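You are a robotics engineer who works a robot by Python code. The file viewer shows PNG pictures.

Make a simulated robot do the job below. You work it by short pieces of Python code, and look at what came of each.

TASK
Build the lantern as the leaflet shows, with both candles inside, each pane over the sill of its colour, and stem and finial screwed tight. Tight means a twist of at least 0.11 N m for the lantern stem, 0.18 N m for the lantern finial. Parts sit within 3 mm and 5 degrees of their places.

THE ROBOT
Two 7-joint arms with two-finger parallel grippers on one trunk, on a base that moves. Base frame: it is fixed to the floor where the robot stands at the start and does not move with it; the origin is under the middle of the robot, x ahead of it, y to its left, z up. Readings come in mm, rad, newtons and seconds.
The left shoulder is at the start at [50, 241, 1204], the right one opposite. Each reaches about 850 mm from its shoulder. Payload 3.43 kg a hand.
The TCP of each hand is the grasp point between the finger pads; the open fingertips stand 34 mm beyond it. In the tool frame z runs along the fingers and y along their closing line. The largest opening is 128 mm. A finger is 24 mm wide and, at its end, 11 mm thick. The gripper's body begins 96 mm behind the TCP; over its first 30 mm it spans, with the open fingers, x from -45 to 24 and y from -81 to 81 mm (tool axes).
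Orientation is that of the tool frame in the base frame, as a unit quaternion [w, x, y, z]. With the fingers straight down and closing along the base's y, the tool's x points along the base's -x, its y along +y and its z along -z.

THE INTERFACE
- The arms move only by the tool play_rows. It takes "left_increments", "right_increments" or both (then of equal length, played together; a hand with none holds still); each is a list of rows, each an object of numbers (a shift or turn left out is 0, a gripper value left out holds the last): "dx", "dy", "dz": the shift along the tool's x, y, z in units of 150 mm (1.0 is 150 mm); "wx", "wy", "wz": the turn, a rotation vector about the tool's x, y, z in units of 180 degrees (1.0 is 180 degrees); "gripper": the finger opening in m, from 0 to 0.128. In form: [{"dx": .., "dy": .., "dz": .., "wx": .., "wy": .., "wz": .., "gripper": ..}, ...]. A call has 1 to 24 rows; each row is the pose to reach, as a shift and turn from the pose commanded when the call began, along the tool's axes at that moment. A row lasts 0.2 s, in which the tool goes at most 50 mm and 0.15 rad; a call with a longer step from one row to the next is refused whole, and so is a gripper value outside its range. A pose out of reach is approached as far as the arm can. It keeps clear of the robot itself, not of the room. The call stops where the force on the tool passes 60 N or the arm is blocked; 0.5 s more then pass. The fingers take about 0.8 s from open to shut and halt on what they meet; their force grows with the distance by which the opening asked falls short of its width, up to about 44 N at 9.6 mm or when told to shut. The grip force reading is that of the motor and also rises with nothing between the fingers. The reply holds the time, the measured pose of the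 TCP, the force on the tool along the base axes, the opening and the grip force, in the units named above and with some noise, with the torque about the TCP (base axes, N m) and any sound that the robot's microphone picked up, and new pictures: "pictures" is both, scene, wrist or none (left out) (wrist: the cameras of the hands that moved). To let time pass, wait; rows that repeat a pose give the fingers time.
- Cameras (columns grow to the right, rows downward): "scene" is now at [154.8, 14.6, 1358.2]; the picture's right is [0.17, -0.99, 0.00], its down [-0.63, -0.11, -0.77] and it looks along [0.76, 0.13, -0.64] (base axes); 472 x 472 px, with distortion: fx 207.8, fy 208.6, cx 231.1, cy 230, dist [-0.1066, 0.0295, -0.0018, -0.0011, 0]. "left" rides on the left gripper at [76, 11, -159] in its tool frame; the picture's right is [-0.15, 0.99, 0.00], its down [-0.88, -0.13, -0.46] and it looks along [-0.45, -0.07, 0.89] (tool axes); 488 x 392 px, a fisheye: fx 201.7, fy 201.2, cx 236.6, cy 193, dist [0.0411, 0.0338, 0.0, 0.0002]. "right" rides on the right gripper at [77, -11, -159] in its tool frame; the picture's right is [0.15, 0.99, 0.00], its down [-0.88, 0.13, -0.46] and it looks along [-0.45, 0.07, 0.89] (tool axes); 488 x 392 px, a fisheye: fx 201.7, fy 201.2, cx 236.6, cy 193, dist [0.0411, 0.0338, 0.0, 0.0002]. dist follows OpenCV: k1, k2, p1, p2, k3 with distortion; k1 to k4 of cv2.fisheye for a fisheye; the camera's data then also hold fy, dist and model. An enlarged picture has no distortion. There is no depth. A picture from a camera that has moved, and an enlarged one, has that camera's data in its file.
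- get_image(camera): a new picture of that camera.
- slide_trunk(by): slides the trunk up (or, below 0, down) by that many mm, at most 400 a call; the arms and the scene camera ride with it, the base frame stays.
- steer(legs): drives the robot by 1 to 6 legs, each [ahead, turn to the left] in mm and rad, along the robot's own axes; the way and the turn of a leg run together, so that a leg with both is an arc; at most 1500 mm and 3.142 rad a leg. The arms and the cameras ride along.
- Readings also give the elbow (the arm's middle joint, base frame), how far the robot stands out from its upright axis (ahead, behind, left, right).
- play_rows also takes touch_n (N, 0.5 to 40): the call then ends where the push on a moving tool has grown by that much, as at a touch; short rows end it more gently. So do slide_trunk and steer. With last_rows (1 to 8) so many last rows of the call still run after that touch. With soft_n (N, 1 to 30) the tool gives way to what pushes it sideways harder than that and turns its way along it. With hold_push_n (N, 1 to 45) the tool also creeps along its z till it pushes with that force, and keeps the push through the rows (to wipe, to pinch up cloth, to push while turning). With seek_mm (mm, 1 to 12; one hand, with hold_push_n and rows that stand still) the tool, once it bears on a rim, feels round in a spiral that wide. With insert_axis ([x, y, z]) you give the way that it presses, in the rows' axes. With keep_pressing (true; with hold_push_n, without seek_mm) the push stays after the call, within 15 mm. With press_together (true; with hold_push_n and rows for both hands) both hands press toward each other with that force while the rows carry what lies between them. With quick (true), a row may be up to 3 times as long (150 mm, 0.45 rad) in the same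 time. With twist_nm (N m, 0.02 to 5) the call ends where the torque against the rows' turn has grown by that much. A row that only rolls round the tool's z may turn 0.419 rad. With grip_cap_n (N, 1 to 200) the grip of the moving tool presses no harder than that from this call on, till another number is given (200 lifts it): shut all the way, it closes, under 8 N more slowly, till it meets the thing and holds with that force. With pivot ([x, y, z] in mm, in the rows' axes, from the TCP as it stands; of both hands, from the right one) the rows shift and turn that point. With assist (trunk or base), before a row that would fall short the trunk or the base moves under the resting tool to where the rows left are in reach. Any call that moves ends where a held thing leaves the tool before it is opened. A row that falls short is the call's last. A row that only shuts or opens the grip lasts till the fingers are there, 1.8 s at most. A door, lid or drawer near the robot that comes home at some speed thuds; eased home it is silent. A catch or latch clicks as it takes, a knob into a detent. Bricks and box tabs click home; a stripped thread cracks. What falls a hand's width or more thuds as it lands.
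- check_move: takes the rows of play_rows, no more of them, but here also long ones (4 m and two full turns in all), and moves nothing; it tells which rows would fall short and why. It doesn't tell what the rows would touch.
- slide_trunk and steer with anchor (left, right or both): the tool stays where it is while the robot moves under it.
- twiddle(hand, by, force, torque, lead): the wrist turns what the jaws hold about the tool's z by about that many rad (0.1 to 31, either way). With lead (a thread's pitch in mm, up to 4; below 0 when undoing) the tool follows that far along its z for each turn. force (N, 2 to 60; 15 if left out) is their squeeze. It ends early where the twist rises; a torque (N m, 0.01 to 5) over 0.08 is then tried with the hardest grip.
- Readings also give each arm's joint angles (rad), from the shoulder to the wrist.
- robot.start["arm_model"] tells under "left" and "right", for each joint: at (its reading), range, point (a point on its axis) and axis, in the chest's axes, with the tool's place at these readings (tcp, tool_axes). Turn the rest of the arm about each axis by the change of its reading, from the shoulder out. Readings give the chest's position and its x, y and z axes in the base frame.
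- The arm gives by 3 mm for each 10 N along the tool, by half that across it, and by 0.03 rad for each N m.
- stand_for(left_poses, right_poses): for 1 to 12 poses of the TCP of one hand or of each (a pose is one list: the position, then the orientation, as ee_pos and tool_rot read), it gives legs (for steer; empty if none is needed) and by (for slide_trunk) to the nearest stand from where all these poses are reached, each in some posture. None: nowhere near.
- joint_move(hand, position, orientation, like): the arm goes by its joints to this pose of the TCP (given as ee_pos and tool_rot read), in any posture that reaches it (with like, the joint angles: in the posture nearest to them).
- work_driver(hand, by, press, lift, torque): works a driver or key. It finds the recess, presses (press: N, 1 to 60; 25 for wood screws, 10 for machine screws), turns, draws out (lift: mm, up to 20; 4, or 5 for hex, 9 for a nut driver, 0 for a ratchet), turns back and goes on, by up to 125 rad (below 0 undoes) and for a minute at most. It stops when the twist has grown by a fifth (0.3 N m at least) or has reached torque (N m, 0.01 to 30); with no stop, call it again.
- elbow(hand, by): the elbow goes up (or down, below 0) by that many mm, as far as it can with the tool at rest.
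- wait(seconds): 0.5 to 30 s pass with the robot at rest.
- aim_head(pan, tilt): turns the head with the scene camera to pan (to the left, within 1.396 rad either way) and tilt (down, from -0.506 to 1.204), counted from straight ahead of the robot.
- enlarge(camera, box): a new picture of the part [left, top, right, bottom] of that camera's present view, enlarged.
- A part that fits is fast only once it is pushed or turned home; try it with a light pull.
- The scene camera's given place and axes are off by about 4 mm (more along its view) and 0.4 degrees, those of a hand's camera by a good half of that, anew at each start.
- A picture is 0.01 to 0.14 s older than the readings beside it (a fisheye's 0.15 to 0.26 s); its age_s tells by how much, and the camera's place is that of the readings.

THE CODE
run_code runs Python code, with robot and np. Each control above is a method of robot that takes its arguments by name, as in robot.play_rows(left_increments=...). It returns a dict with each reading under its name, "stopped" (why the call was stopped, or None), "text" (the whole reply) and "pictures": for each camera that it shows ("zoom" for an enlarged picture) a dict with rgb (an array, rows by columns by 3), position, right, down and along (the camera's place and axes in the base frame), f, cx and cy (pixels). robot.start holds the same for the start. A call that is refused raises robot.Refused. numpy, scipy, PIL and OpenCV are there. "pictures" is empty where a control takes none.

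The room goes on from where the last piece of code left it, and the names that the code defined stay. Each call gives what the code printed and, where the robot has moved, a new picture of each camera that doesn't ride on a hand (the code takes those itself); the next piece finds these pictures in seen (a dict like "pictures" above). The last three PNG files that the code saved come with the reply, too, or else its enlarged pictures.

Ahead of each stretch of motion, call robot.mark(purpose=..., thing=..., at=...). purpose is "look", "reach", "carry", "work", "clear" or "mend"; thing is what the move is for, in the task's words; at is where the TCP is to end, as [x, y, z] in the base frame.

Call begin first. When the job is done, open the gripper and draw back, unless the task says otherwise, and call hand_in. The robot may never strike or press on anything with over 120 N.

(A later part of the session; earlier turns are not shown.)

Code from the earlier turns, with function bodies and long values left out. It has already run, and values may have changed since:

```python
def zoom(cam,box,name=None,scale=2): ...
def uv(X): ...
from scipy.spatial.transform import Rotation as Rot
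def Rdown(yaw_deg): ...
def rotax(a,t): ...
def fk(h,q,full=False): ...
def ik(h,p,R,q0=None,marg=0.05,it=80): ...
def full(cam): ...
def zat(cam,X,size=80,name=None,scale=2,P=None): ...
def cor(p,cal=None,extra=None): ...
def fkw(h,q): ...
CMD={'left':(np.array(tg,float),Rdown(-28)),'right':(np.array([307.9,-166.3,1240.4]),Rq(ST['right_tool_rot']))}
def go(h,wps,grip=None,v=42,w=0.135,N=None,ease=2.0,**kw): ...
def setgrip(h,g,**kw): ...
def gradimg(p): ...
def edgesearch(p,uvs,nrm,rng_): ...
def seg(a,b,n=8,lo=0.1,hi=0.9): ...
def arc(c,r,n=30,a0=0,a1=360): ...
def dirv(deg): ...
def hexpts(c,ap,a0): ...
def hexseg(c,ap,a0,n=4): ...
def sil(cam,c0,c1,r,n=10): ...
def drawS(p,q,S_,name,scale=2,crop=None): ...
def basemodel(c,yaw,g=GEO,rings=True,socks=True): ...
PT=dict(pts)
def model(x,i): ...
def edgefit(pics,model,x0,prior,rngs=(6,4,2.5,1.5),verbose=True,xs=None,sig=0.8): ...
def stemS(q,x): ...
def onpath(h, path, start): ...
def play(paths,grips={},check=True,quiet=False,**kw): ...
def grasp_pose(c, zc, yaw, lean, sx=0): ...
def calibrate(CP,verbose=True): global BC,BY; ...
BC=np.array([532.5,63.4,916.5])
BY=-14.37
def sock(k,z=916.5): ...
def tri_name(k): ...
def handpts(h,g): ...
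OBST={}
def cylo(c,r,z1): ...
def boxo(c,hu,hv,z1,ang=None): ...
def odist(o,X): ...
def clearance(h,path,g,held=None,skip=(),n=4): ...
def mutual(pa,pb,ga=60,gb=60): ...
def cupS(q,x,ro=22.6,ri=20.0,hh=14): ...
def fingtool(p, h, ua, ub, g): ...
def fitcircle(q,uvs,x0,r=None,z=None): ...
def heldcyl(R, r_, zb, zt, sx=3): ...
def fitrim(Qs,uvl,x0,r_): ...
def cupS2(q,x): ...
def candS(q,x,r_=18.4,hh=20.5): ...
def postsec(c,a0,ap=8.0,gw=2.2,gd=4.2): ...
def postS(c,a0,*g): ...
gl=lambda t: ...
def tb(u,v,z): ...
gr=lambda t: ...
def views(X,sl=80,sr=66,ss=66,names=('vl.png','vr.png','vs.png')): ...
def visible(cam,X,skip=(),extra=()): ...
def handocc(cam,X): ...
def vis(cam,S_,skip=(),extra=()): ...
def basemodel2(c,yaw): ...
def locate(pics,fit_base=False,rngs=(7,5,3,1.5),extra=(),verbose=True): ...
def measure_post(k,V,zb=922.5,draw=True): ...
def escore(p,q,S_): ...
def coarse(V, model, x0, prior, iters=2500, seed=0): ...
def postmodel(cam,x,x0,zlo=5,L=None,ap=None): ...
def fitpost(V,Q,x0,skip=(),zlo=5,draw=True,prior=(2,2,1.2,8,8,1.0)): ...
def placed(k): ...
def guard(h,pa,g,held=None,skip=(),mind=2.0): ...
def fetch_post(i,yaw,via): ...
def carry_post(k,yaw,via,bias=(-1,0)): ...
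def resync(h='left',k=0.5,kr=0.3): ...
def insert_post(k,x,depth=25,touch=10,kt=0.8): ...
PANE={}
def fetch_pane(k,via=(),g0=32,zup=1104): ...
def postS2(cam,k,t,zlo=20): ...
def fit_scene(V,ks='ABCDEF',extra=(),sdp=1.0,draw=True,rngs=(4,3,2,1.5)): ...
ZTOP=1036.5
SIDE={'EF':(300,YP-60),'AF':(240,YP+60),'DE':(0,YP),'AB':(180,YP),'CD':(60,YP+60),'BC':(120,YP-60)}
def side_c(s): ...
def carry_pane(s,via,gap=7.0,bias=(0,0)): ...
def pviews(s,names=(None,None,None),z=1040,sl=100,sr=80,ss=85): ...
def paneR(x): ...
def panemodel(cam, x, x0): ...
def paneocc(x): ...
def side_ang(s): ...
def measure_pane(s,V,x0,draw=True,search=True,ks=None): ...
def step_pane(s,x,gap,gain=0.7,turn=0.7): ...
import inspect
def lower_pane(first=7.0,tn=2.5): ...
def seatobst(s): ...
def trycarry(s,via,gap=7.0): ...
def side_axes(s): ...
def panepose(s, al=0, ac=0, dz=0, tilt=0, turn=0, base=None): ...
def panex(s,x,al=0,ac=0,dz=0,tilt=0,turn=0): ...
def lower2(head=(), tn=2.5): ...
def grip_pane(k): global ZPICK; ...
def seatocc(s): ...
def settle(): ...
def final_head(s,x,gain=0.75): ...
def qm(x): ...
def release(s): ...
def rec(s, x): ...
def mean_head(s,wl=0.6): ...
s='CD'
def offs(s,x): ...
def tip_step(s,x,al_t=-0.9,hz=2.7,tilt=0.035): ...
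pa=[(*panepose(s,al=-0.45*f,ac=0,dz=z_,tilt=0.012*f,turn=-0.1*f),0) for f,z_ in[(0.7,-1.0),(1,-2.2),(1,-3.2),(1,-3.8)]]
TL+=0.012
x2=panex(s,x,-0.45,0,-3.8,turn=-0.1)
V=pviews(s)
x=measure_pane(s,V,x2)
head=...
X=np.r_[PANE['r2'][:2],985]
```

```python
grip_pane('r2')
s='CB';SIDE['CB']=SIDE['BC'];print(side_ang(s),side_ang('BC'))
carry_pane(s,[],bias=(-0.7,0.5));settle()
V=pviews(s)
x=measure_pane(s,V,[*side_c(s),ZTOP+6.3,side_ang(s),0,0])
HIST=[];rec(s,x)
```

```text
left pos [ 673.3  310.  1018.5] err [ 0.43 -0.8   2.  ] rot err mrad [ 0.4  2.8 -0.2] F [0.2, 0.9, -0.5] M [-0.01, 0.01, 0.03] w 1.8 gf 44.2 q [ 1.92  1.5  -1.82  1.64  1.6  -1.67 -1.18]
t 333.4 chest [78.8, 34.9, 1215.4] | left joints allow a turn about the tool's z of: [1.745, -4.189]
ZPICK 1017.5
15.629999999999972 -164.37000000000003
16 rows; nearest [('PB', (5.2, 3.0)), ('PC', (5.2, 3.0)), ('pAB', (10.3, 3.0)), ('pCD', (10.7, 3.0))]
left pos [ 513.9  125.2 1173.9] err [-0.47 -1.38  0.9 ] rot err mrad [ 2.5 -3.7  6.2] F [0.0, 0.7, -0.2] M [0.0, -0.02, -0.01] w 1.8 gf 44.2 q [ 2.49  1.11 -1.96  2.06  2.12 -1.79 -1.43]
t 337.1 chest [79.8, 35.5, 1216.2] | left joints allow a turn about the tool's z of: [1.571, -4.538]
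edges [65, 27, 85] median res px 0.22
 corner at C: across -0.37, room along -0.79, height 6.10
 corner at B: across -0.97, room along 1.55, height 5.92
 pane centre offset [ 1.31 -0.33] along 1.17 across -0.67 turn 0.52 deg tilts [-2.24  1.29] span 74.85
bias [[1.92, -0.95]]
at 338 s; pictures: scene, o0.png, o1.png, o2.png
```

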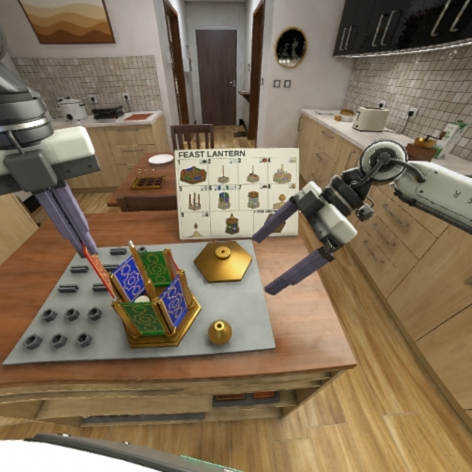

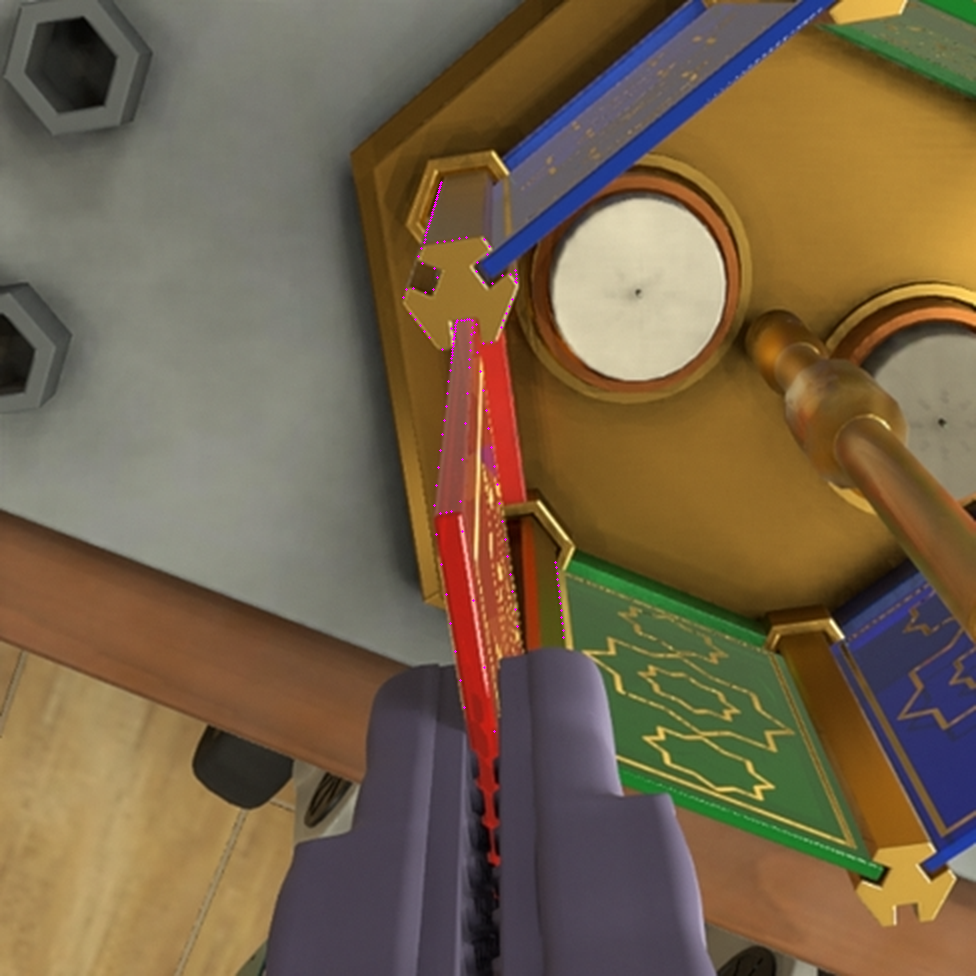

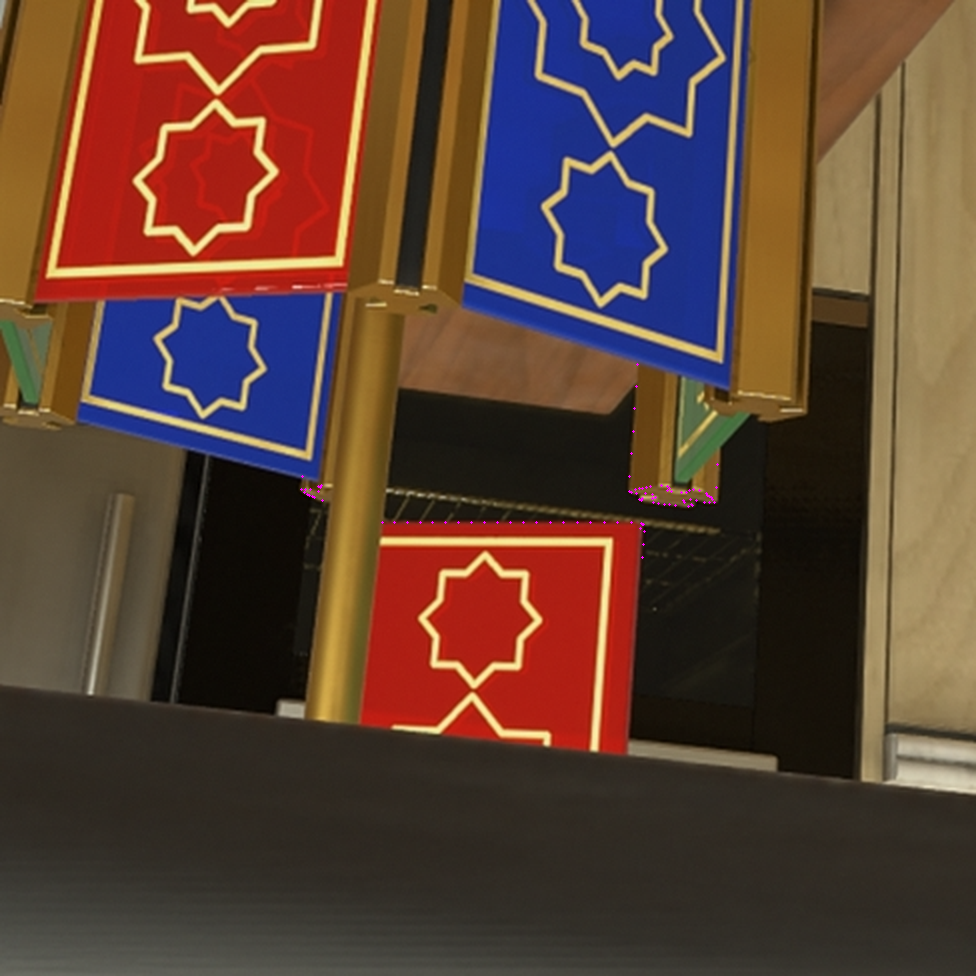

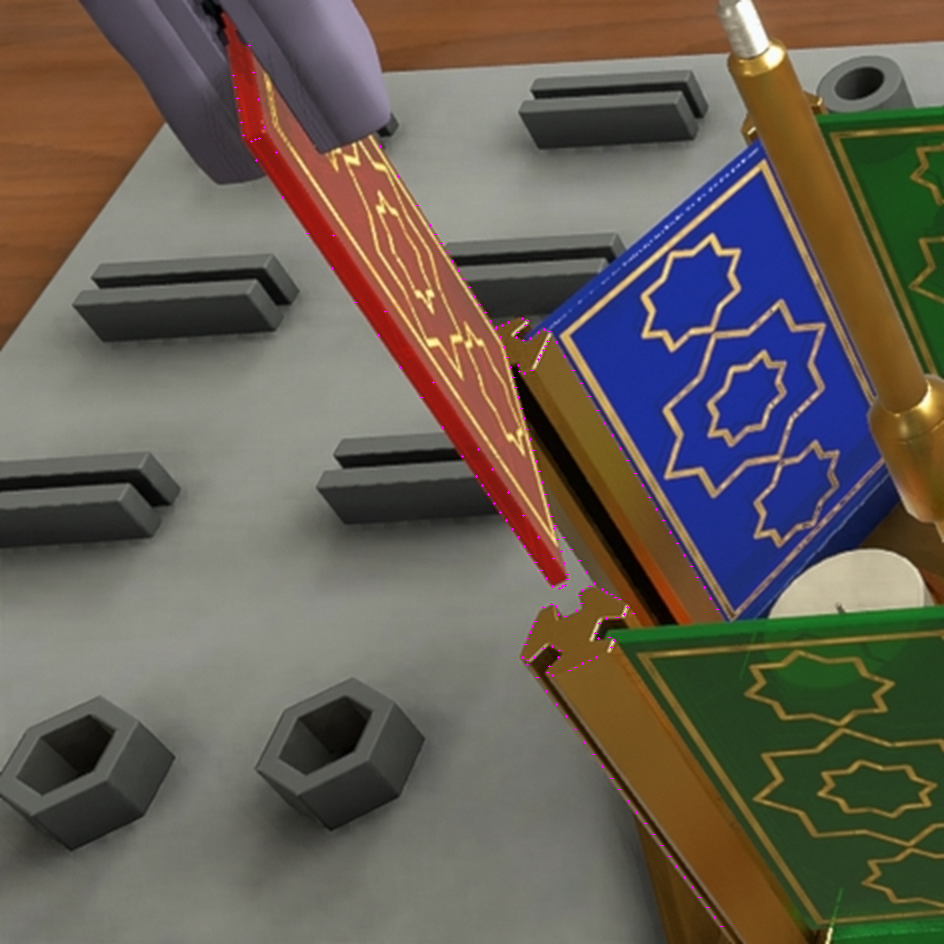

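```python
x2,TL=tip_step(s,x,al_t=1.0,hz=2.6,tilt=-0.04)
V=pviews(s);x=measure_pane(s,V,x2);rec(s,x)
```

```text
left pos [ 509.8  124.7 1170.7] err [ 0.49 -1.11  1.44] rot err mrad [ 1.1 -2.5  3.7] F [-0.1, 0.1, -0.7] M [0.02, 0.02, 0.01] w 1.8 gf 43.6 q [ 2.49  1.11 -1.95  2.11  2.1  -1.78 -1.4 ]
t 339.0 chest [79.9, 35.4, 1216.2] | left joints allow a turn about the tool's z of: [1.571, -4.014]
edges [71, 29, 87] median res px 0.19
 corner at C: across 0.25, room along -1.14, height 3.58
 corner at B: across 0.30, room along 1.96, height 0.94
 pane centre offset [1.42 0.68] along 1.55 across 0.27 turn -0.04 deg tilts [-40.55   0.71] span 74.86
bias [[1.92, -0.95], [2.3, -0.61]]
at 339 s; pictures: scene, o0.png, o1.png, o2.png
```

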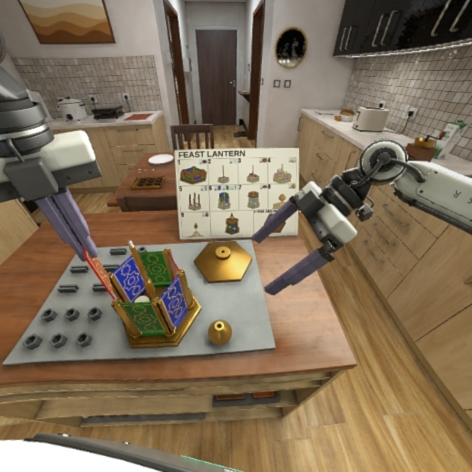

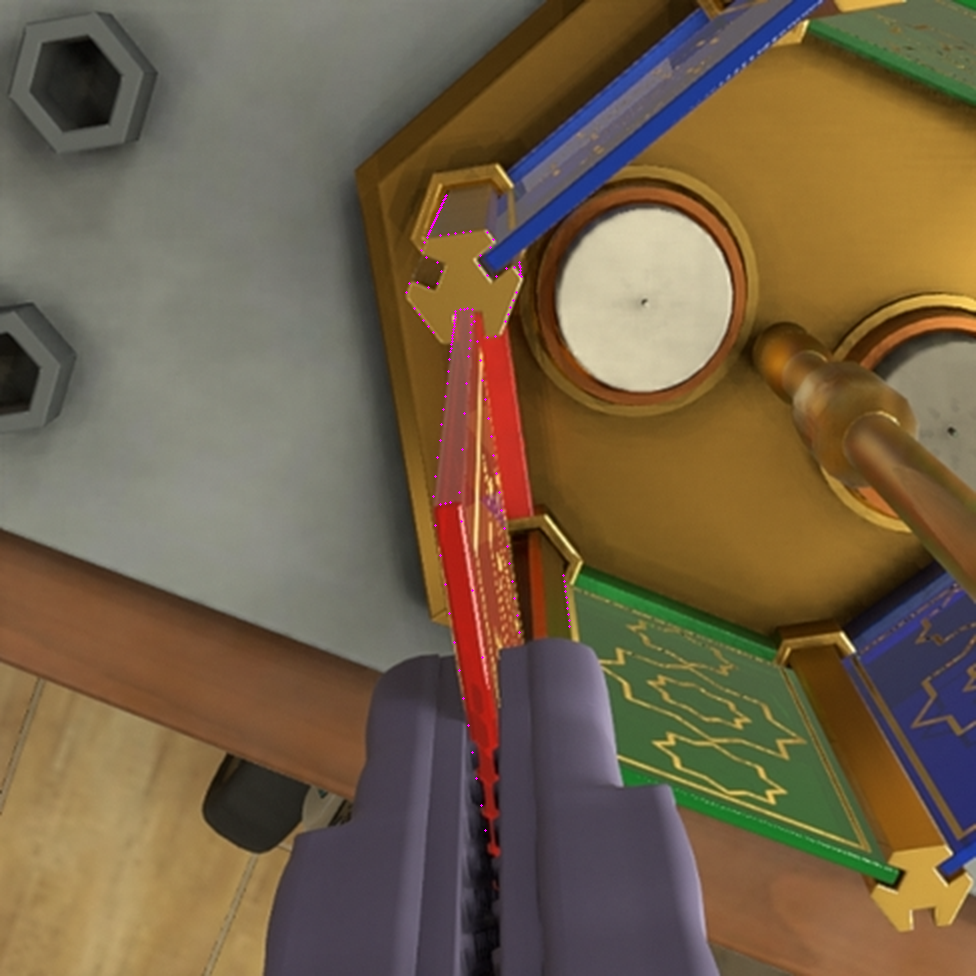

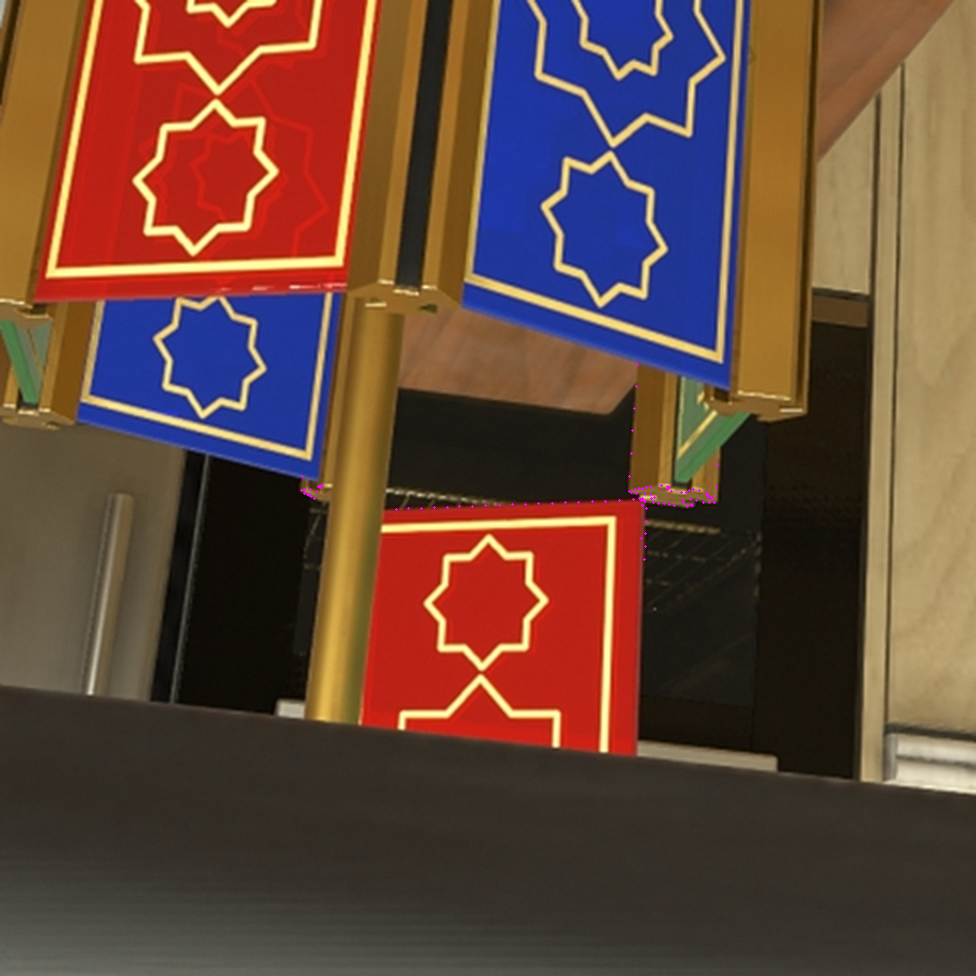

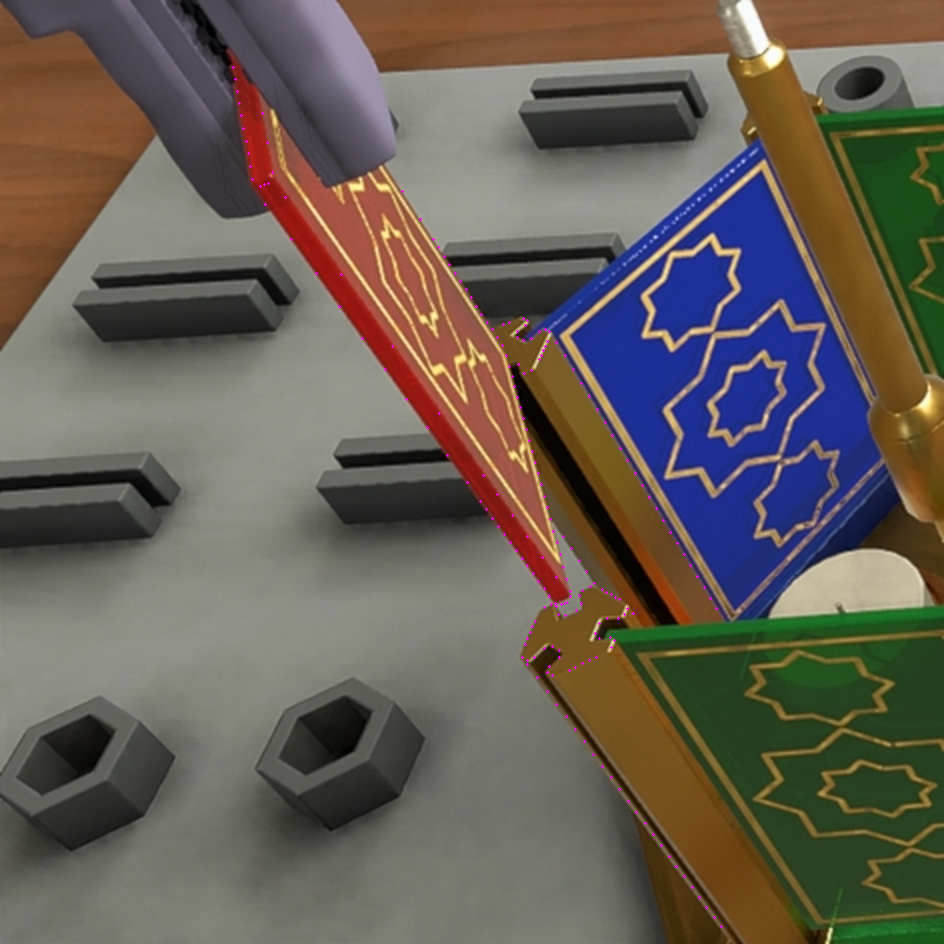

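```python
print(TL)
head=[panepose(s,al=a_,ac=-0.15,dz=z_,tilt=-TL*t_) for a_,z_,t_ in[(-0.3,-1.1,0),(-0.5,-2.1,0),(-1.4,-2.3,0),(-1.95,-2.6,0),(-1.95,-3.6,0),(-1.95,-5.0,0),(-1.85,-6.7,0.1),(-1.7,-8.7,0.35),(-1.5,-11,0.7),(-1.35,-14,1)]]
r=lower2(head)
X=np.r_[side_c(s),980]
b=zat('scene',X,120,'b.png');c=zat('left',X,150,'c.png')
```

```text
-0.0377627491657956
23 rows
left pos [ 512.4  126.1 1047.3] err [-0.4  -0.51  0.  ] rot err mrad [ 2.2 -1.7  3.7] F [-0.8, -0.1, -0.5] M [-0.02, 0.03, -0.02] w 1.8 gf 43.7 q [ 2.26  1.21 -2.08  2.26  1.83 -1.54 -1.39]
t 347.0 chest [78.8, 35.7, 1218.0] | left joints allow a turn about the tool's z of: [1.571, -4.363] ; stopped in row 23 (left hand): the force on the tool changed by as much as was asked; the commanded pose now lies on the row's line, as far along as the tool got
TCP [ 512.4  126.1 1047.3] expected 1047.0
at 347 s; pictures: scene, b.png, c.png
```

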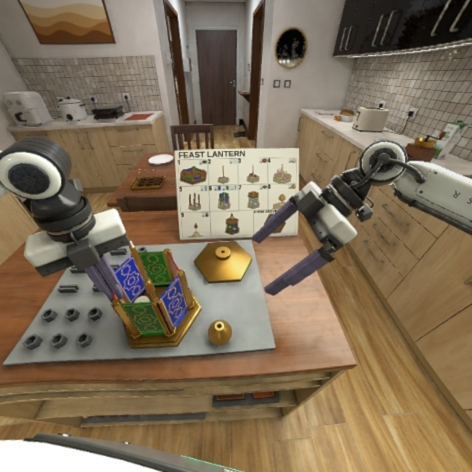

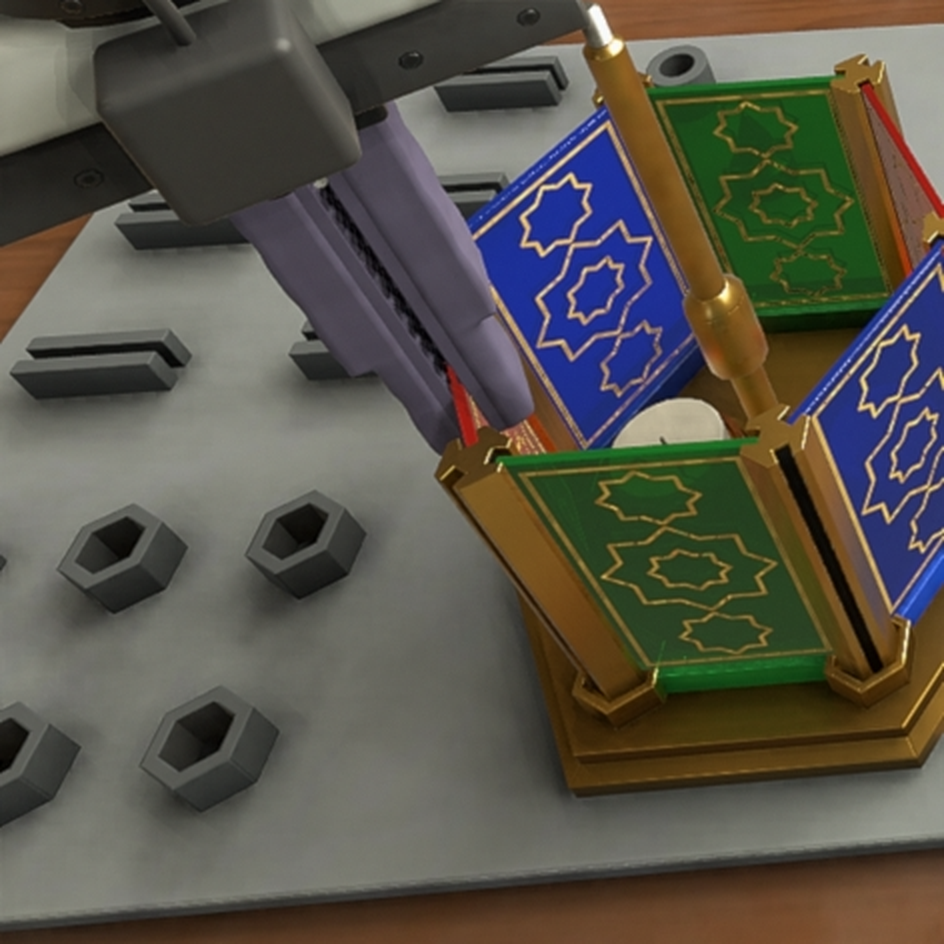

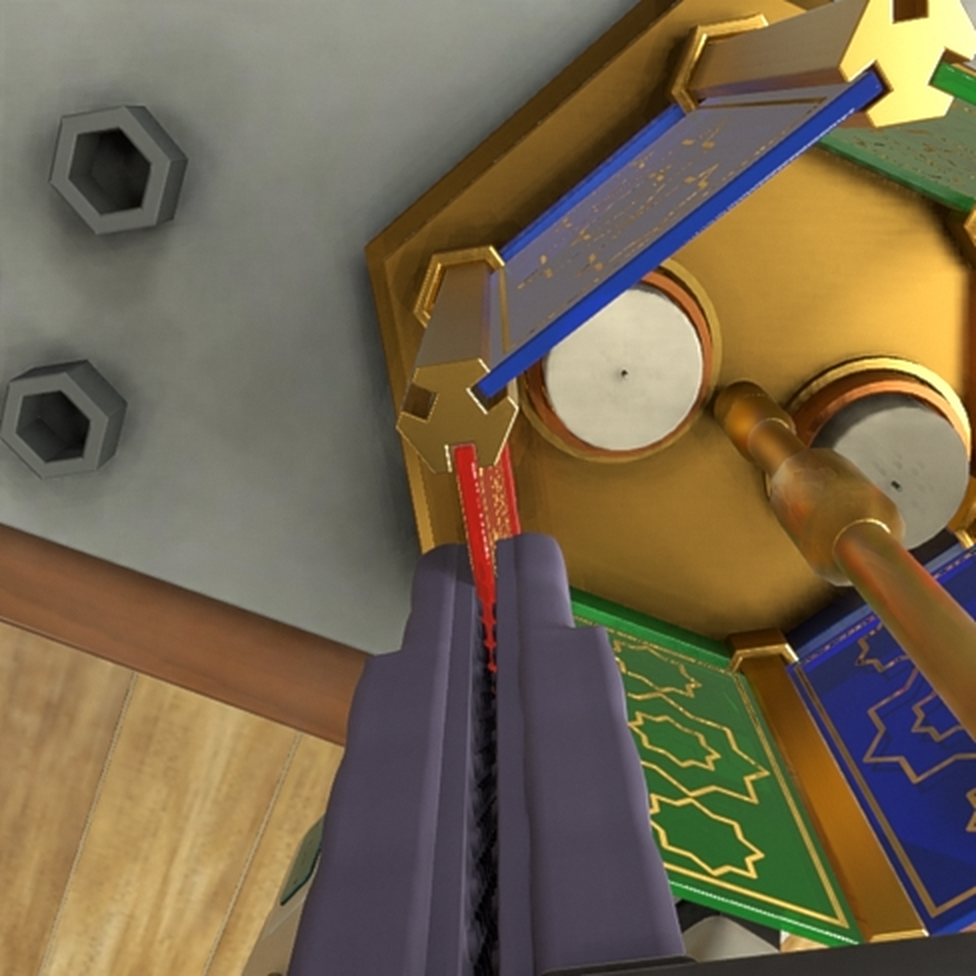

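```python
release('CB');settle()
P=full('scene')
a=zoom('scene',[250,178,300,228],'a.png')
b=zat('scene',np.r_[PT['roof'][:2],905],70,'b.png',P=P)
c=zat('right',np.r_[PT['roof'][:2],905],150,'c.png')
print(PT)
```

```text
left pos [ 512.4  126.1 1047.3] err [-0.4  -0.51  0.  ] rot err mrad [ 2.2 -1.7  3.7] F [0.2, 0.3, 0.2] M [0.03, -0.01, -0.02] w 14.0 gf 0.1 q [ 2.26  1.21 -2.08  2.26  1.83 -1.54 -1.39]
t 347.8 chest [78.9, 35.7, 1218.0] | left joints allow a turn about the tool's z of: [1.571, -4.363]
{'b1B': array([775.85, 148.51, 887.25]), 'b1L': array([ 788.83,  213.11, 1004.89]), 'b1R': array([ 773.36,  149.95, 1004.58]), 'b2L': array([ 814.03,  310.64, 1004.  ]), 'b2R': array([ 797.53,  246.46, 1005.21]), 'cup1': array([704.63, -11.82, 900.7 ]), 'cup2': array([ 484.  , -161.98,  901.23]), 'dome': array([500.12, -75.77, 933.73]), 'fin': array([694.19,  68.42, 928.72]), 'g1B': array([708.24, 166.04, 887.08]), 'g1L': array([ 721.47,  230.29, 1004.4 ]), 'g1R': array([ 705.51,  167.24, 1004.81]), 'g2L': array([ 746.59,  327.84, 1003.41]), 'g2R': array([ 729.87,  263.91, 1005.35]), 'mc': array([508.17, 411.01, 884.04]), 'p0': array([ 505.62,  241.27, 1018.45]), 'p1': array([ 520.7 ,  299.59, 1018.76]), 'p2': array([ 535.49,  358.07, 1018.37]), 'p3': array([ 569.49,  225.23, 1018.11]), 'p4': array([ 584.42,  283.48, 1017.77]), 'p5': array([ 598.7 ,  341.82, 1018.19]), 'r1B': array([640.63, 183.23, 886.52]), 'r1L': array([ 653.72,  247.98, 1004.01]), 'r1R': array([ 637.23,  184.2 , 1005.2 ]), 'r2L': array([ 678.35,  345.12, 1003.86]), 'r2R': array([ 661.9 ,  281.06, 1005.39]), 'rc1': array([ 555.17, -161.22,  897.2 ]), 'rc2': array([ 620.16, -224.68,  897.65]), 'roof': array([ 641.51, -137.07,  931.98]), 'stem': array([ 754.42,  100.33, 1110.93]), 'w1': array([683.32, 121.97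, 908.73]), 'w2': array([ 416.48, -143.88,  910.24]), 'C': array([551.25, 136.72, 916.28]), 'B': array([478.71, 116.37, 916.28]), 'A': array([460.06,  43.38, 916.28]), 'F': array([513.95,  -9.26, 916.28]), 'E': array([586.49,  11.08, 916.28]), 'D': array([605.14,  84.07, 916.28]), 'st': array([532.6 ,  63.73, 918.26])}
at 348 s; pictures: scene, a.png, b.png, c.png
```

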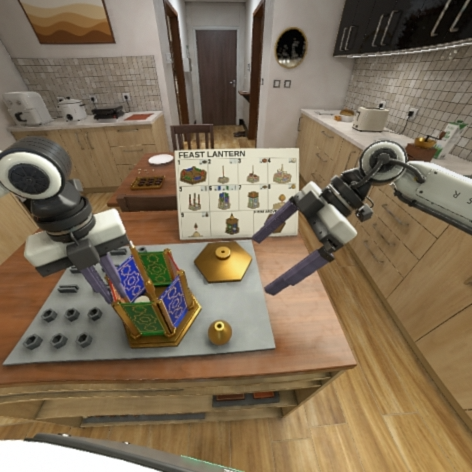

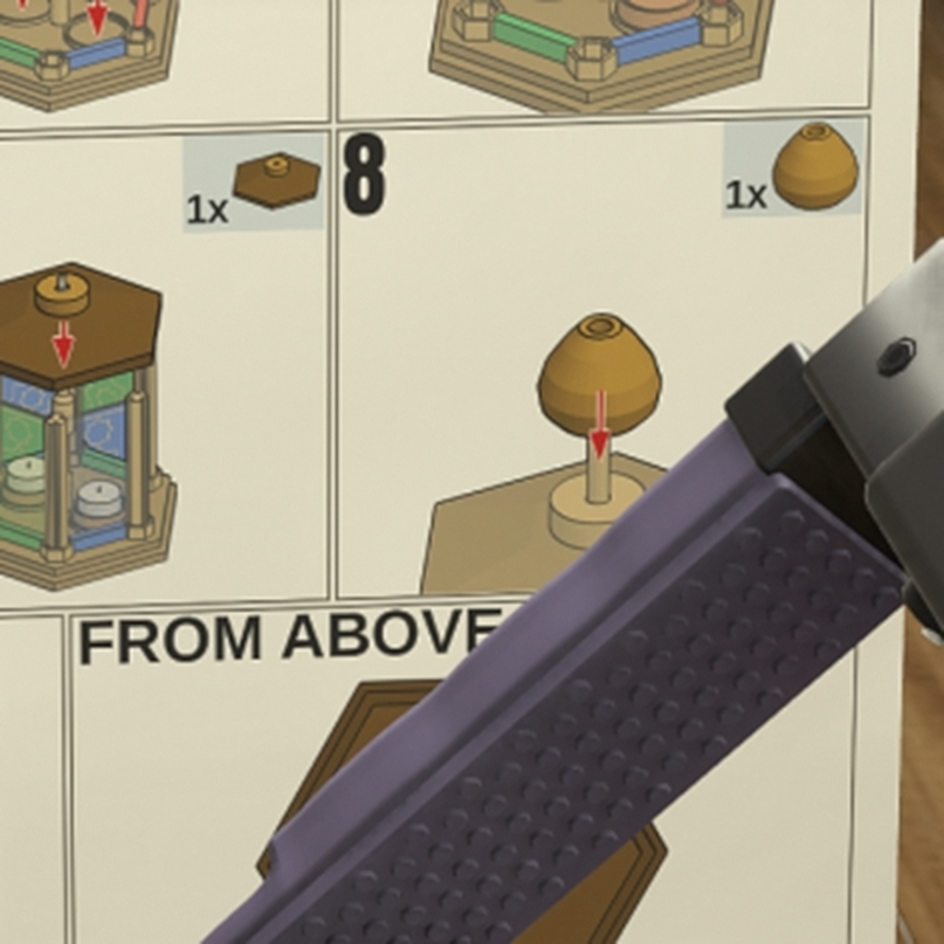

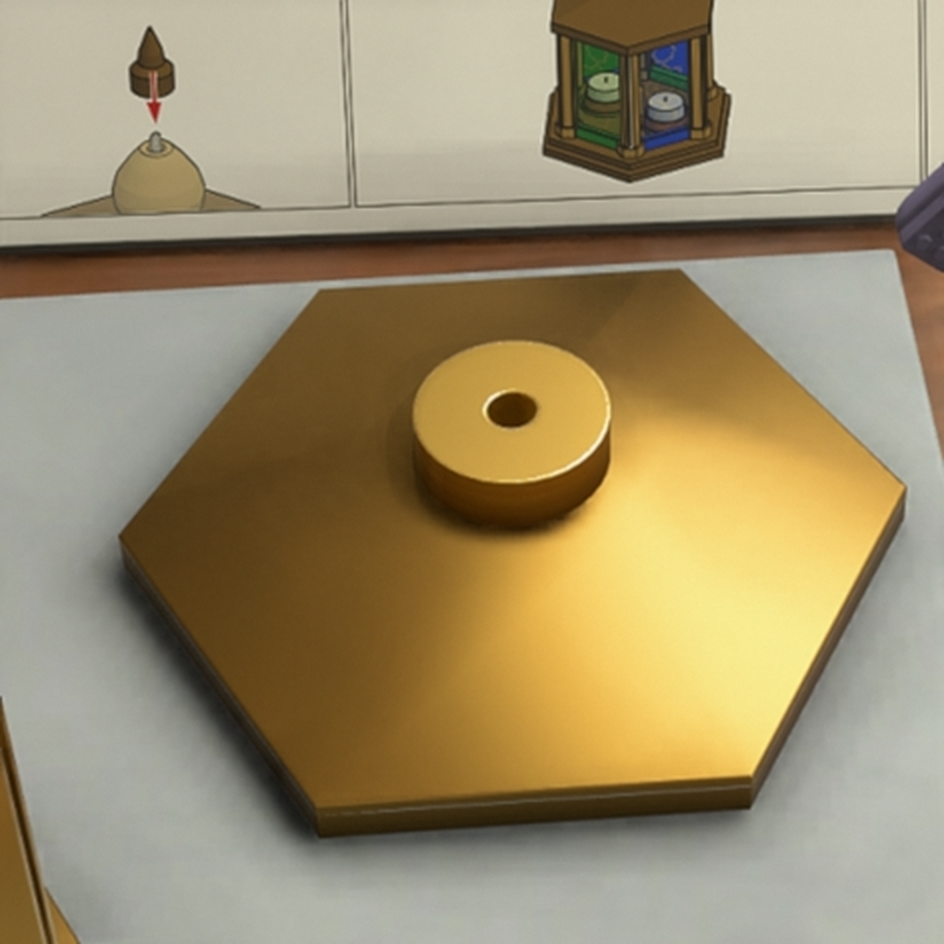

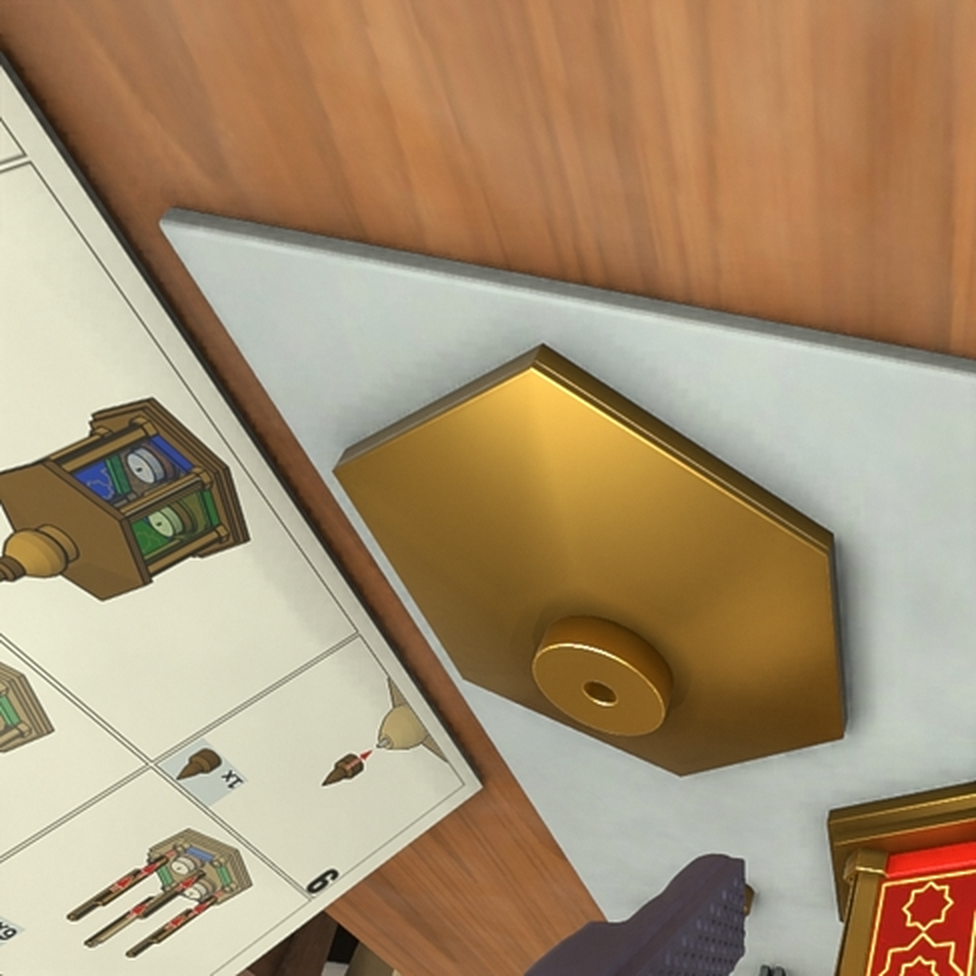

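```python
def roofmodel(cam,x,x0,g):
    # x: centre of the skirt's lower rim, turn (deg), tilts (mrad); g: corner radius, edge height, knob radius, knob top, hole radius, knob foot
    def Rm(x): return rotax(np.array([1.,0,0]),x[4]/1000)@rotax(np.array([0,1.,0]),x[5]/1000)@rotax(np.array([0,0,1.]),np.radians(x[3]))
    v=Rm(x0).T@(np.array(cam)-np.array(x0[:3]));Rr,he,rk,zk,rh,zf=g;out=[]
    C=[Rr*dirv(30+60*i) for i in range(7)]
    for i in range(6):
        n=dirv(60+60*i);front=(v-0.5*(C[i]+C[i+1]))@n>0
        nt=n*(21/57.)+[0,0,1];topv=(v-0.5*(C[i]+C[i+1])-[0,0,he])@nt>0
        if topv and not front: out.append(seg(C[i]+[0,0,he],C[i+1]+[0,0,he],10,0.05,0.95))
        if front: out.append(seg(C[i],C[i+1],10,0.05,0.95));out.append(seg(C[i]+[0,0,he],C[i+1]+[0,0,he],5,0.1,0.9))
    if v[2]>zk: out+=[arc([0,0,zk],rk,30),arc([0,0,zk],rh,12)]
    a=np.degrees(np.arctan2(v[1],v[0]));out.append(arc([0,0,zf],rk,8,a-60,a+60))
    out+=sil(v,[0,0,zf+2],[0,0,zk-2],rk,4)
    S_=np.vstack(out);Rt=Rm(x);return np.c_[S_[:,:3]@Rt.T+np.array(x[:3]),S_[:,3:]@Rt.T]
VR=[b,c];x0=np.r_[641.5,-137.1,887,BY,0,0];g0=np.r_[90,10,21.85,45,5.75,29]
mR=lambda y,i:(cor(VR[i],extra=y[12+6*i:18+6*i]),roofmodel(VR[i]['position'],y[:6],x0,y[6:12]))
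y0=np.r_[x0,g0,np.zeros(12)];pr=np.r_[2,2,.3,2,1,1,2,1.5,.5,1.5,.5,2,[1,1,1,1.5,1.5,1.5]*2]
y=edgefit(VR,mR,y0,pr,rngs=(8,5,3,2,1.5));print(y[:6],y[6:12],y[12:],edgefit.sd[:12])
for i,p in enumerate(VR): drawS(p,*mR(y,i),f'o{i}.png')
```

```text
edges [133, 133] median res px 0.23
[ 642.39 -136.84  887.04  -14.32   -0.04    0.15] [90.64 10.86 22.07 43.81  5.31 29.85] [-0.42  0.09  0.19  0.17 -0.52  0.53  0.4  -0.35 -0.39  0.46  0.49  0.11] [0.93 0.78 0.29 0.11 0.86 0.88 0.18 0.2  0.07 0.19 0.11 0.3 ]
at 348 s; pictures: o0.png, o1.png
```

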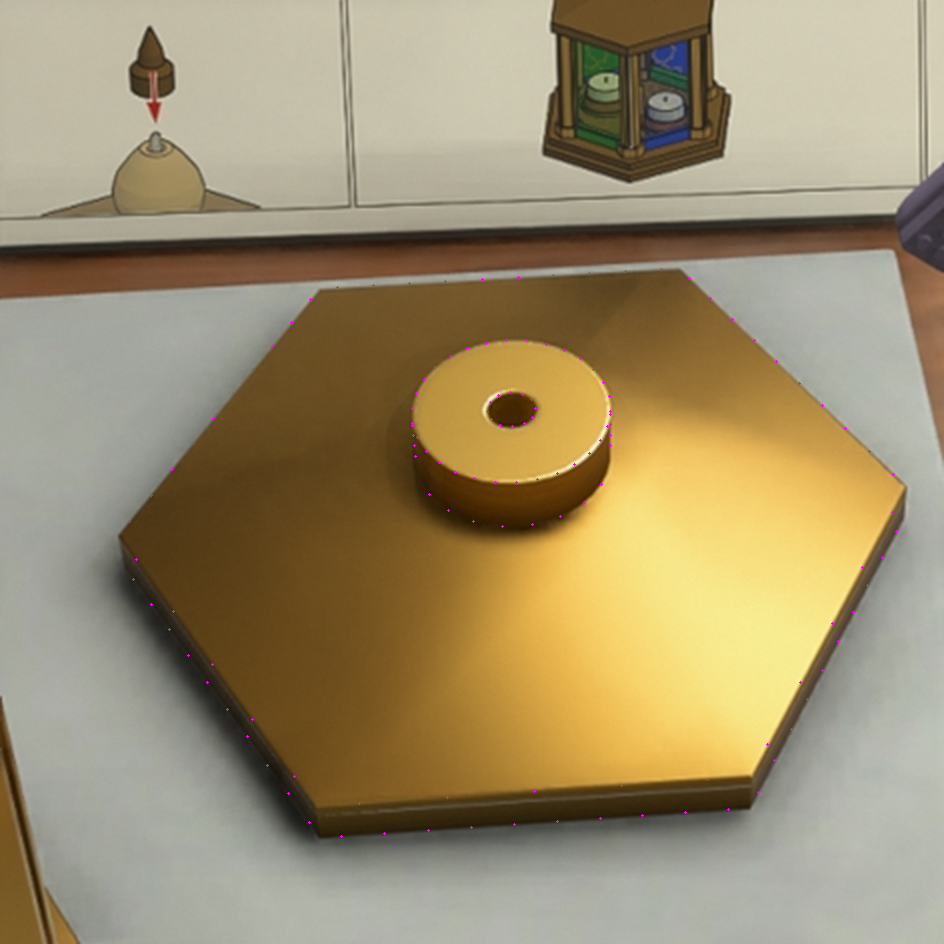

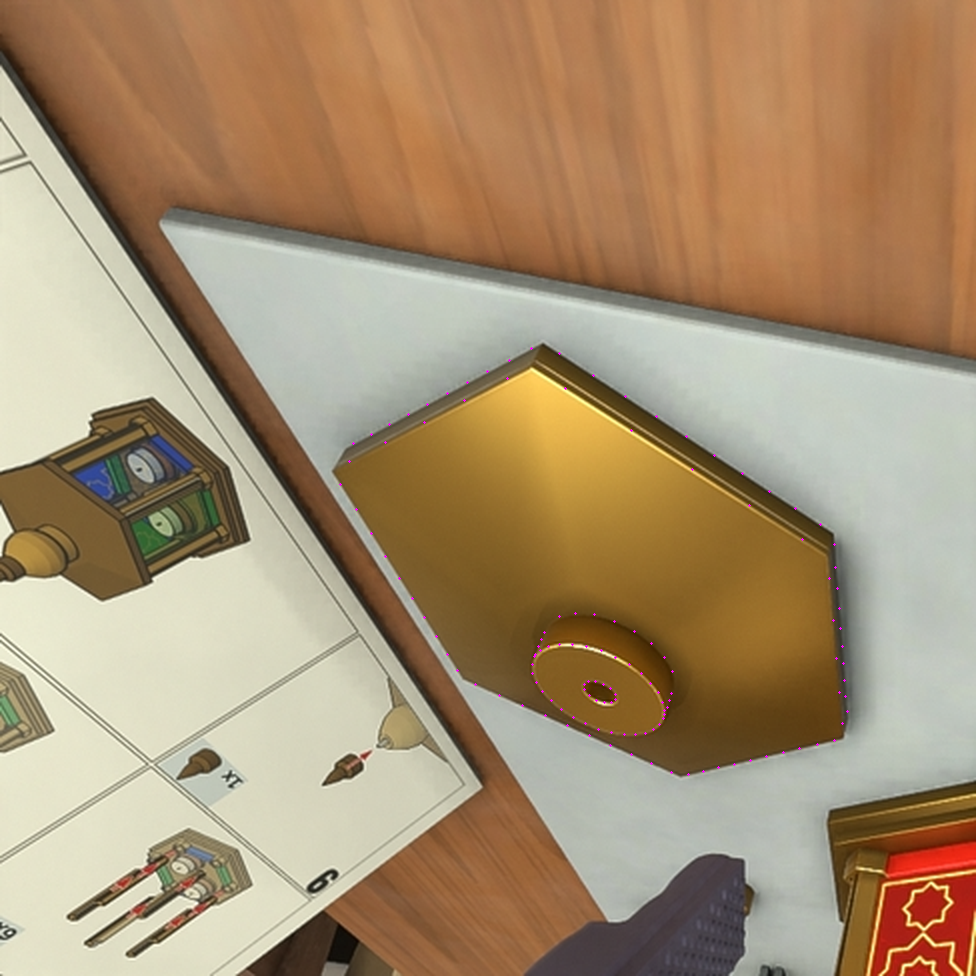

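```python
RX=y[:6].copy();RG=y[6:12].copy();RG[4]=5.5
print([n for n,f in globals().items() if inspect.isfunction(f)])
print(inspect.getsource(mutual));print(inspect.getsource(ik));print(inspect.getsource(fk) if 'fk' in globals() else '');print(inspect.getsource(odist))
print(OBST['roof'],OBST['roofplate'],OBST['leaflet'],OBST['dome'],OBST['fin']);print(uv(RX[:3]),uv(CMD['right'][0]))
```

```text
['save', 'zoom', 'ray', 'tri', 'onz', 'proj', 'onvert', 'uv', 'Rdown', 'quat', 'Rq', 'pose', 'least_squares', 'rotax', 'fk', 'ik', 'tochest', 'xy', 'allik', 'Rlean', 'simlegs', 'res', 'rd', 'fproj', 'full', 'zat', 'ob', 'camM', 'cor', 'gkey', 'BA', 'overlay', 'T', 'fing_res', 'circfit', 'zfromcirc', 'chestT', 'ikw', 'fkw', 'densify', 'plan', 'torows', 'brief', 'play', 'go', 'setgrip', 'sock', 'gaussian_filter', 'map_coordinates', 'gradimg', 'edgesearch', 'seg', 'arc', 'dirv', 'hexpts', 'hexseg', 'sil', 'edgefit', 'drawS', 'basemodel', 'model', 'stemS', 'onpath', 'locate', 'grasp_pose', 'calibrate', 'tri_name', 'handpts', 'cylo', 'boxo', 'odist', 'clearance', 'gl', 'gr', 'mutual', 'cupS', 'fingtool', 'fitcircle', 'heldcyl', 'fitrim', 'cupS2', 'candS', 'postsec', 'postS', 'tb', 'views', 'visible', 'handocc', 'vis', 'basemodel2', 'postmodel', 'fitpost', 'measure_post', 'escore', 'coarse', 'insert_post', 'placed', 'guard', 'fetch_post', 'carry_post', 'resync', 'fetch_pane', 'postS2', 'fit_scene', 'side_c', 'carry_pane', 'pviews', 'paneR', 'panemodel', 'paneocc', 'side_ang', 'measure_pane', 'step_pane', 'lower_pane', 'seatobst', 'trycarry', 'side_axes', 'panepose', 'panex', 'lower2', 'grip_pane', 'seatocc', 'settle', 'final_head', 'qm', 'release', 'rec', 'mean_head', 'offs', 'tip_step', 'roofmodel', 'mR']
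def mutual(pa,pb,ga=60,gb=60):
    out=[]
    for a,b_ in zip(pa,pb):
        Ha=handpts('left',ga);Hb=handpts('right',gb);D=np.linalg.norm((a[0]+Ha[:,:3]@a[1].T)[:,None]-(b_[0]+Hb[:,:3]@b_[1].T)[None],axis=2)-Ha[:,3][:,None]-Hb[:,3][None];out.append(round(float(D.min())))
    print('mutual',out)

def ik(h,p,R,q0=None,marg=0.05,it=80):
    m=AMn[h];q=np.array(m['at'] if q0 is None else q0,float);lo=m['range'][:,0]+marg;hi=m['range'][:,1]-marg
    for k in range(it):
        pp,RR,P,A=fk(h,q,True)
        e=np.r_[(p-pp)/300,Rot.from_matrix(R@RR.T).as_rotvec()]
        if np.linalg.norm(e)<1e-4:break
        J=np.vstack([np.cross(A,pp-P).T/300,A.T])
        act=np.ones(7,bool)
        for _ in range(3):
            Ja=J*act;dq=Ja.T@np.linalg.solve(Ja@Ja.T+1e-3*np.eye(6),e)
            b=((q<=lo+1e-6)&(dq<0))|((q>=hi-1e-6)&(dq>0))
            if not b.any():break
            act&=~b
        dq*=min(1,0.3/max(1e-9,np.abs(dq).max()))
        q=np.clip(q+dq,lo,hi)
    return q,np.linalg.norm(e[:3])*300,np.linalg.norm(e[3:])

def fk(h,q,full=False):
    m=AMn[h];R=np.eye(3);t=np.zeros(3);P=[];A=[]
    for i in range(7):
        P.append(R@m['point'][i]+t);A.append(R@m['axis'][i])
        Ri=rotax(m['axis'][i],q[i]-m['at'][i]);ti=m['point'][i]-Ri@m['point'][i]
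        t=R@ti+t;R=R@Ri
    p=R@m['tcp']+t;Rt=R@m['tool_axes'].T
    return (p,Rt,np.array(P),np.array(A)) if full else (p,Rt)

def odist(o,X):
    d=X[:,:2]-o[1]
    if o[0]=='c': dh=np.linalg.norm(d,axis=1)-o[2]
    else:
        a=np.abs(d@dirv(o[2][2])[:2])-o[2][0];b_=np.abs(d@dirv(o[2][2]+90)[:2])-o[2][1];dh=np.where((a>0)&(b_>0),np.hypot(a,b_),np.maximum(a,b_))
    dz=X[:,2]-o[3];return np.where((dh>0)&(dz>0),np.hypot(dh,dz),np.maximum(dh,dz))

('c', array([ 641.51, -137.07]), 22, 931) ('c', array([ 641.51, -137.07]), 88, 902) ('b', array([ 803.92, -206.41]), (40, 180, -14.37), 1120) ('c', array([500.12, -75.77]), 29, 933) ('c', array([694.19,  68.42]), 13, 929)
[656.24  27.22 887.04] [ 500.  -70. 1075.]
at 348 s; pictures: none, as the robot has not moved
```

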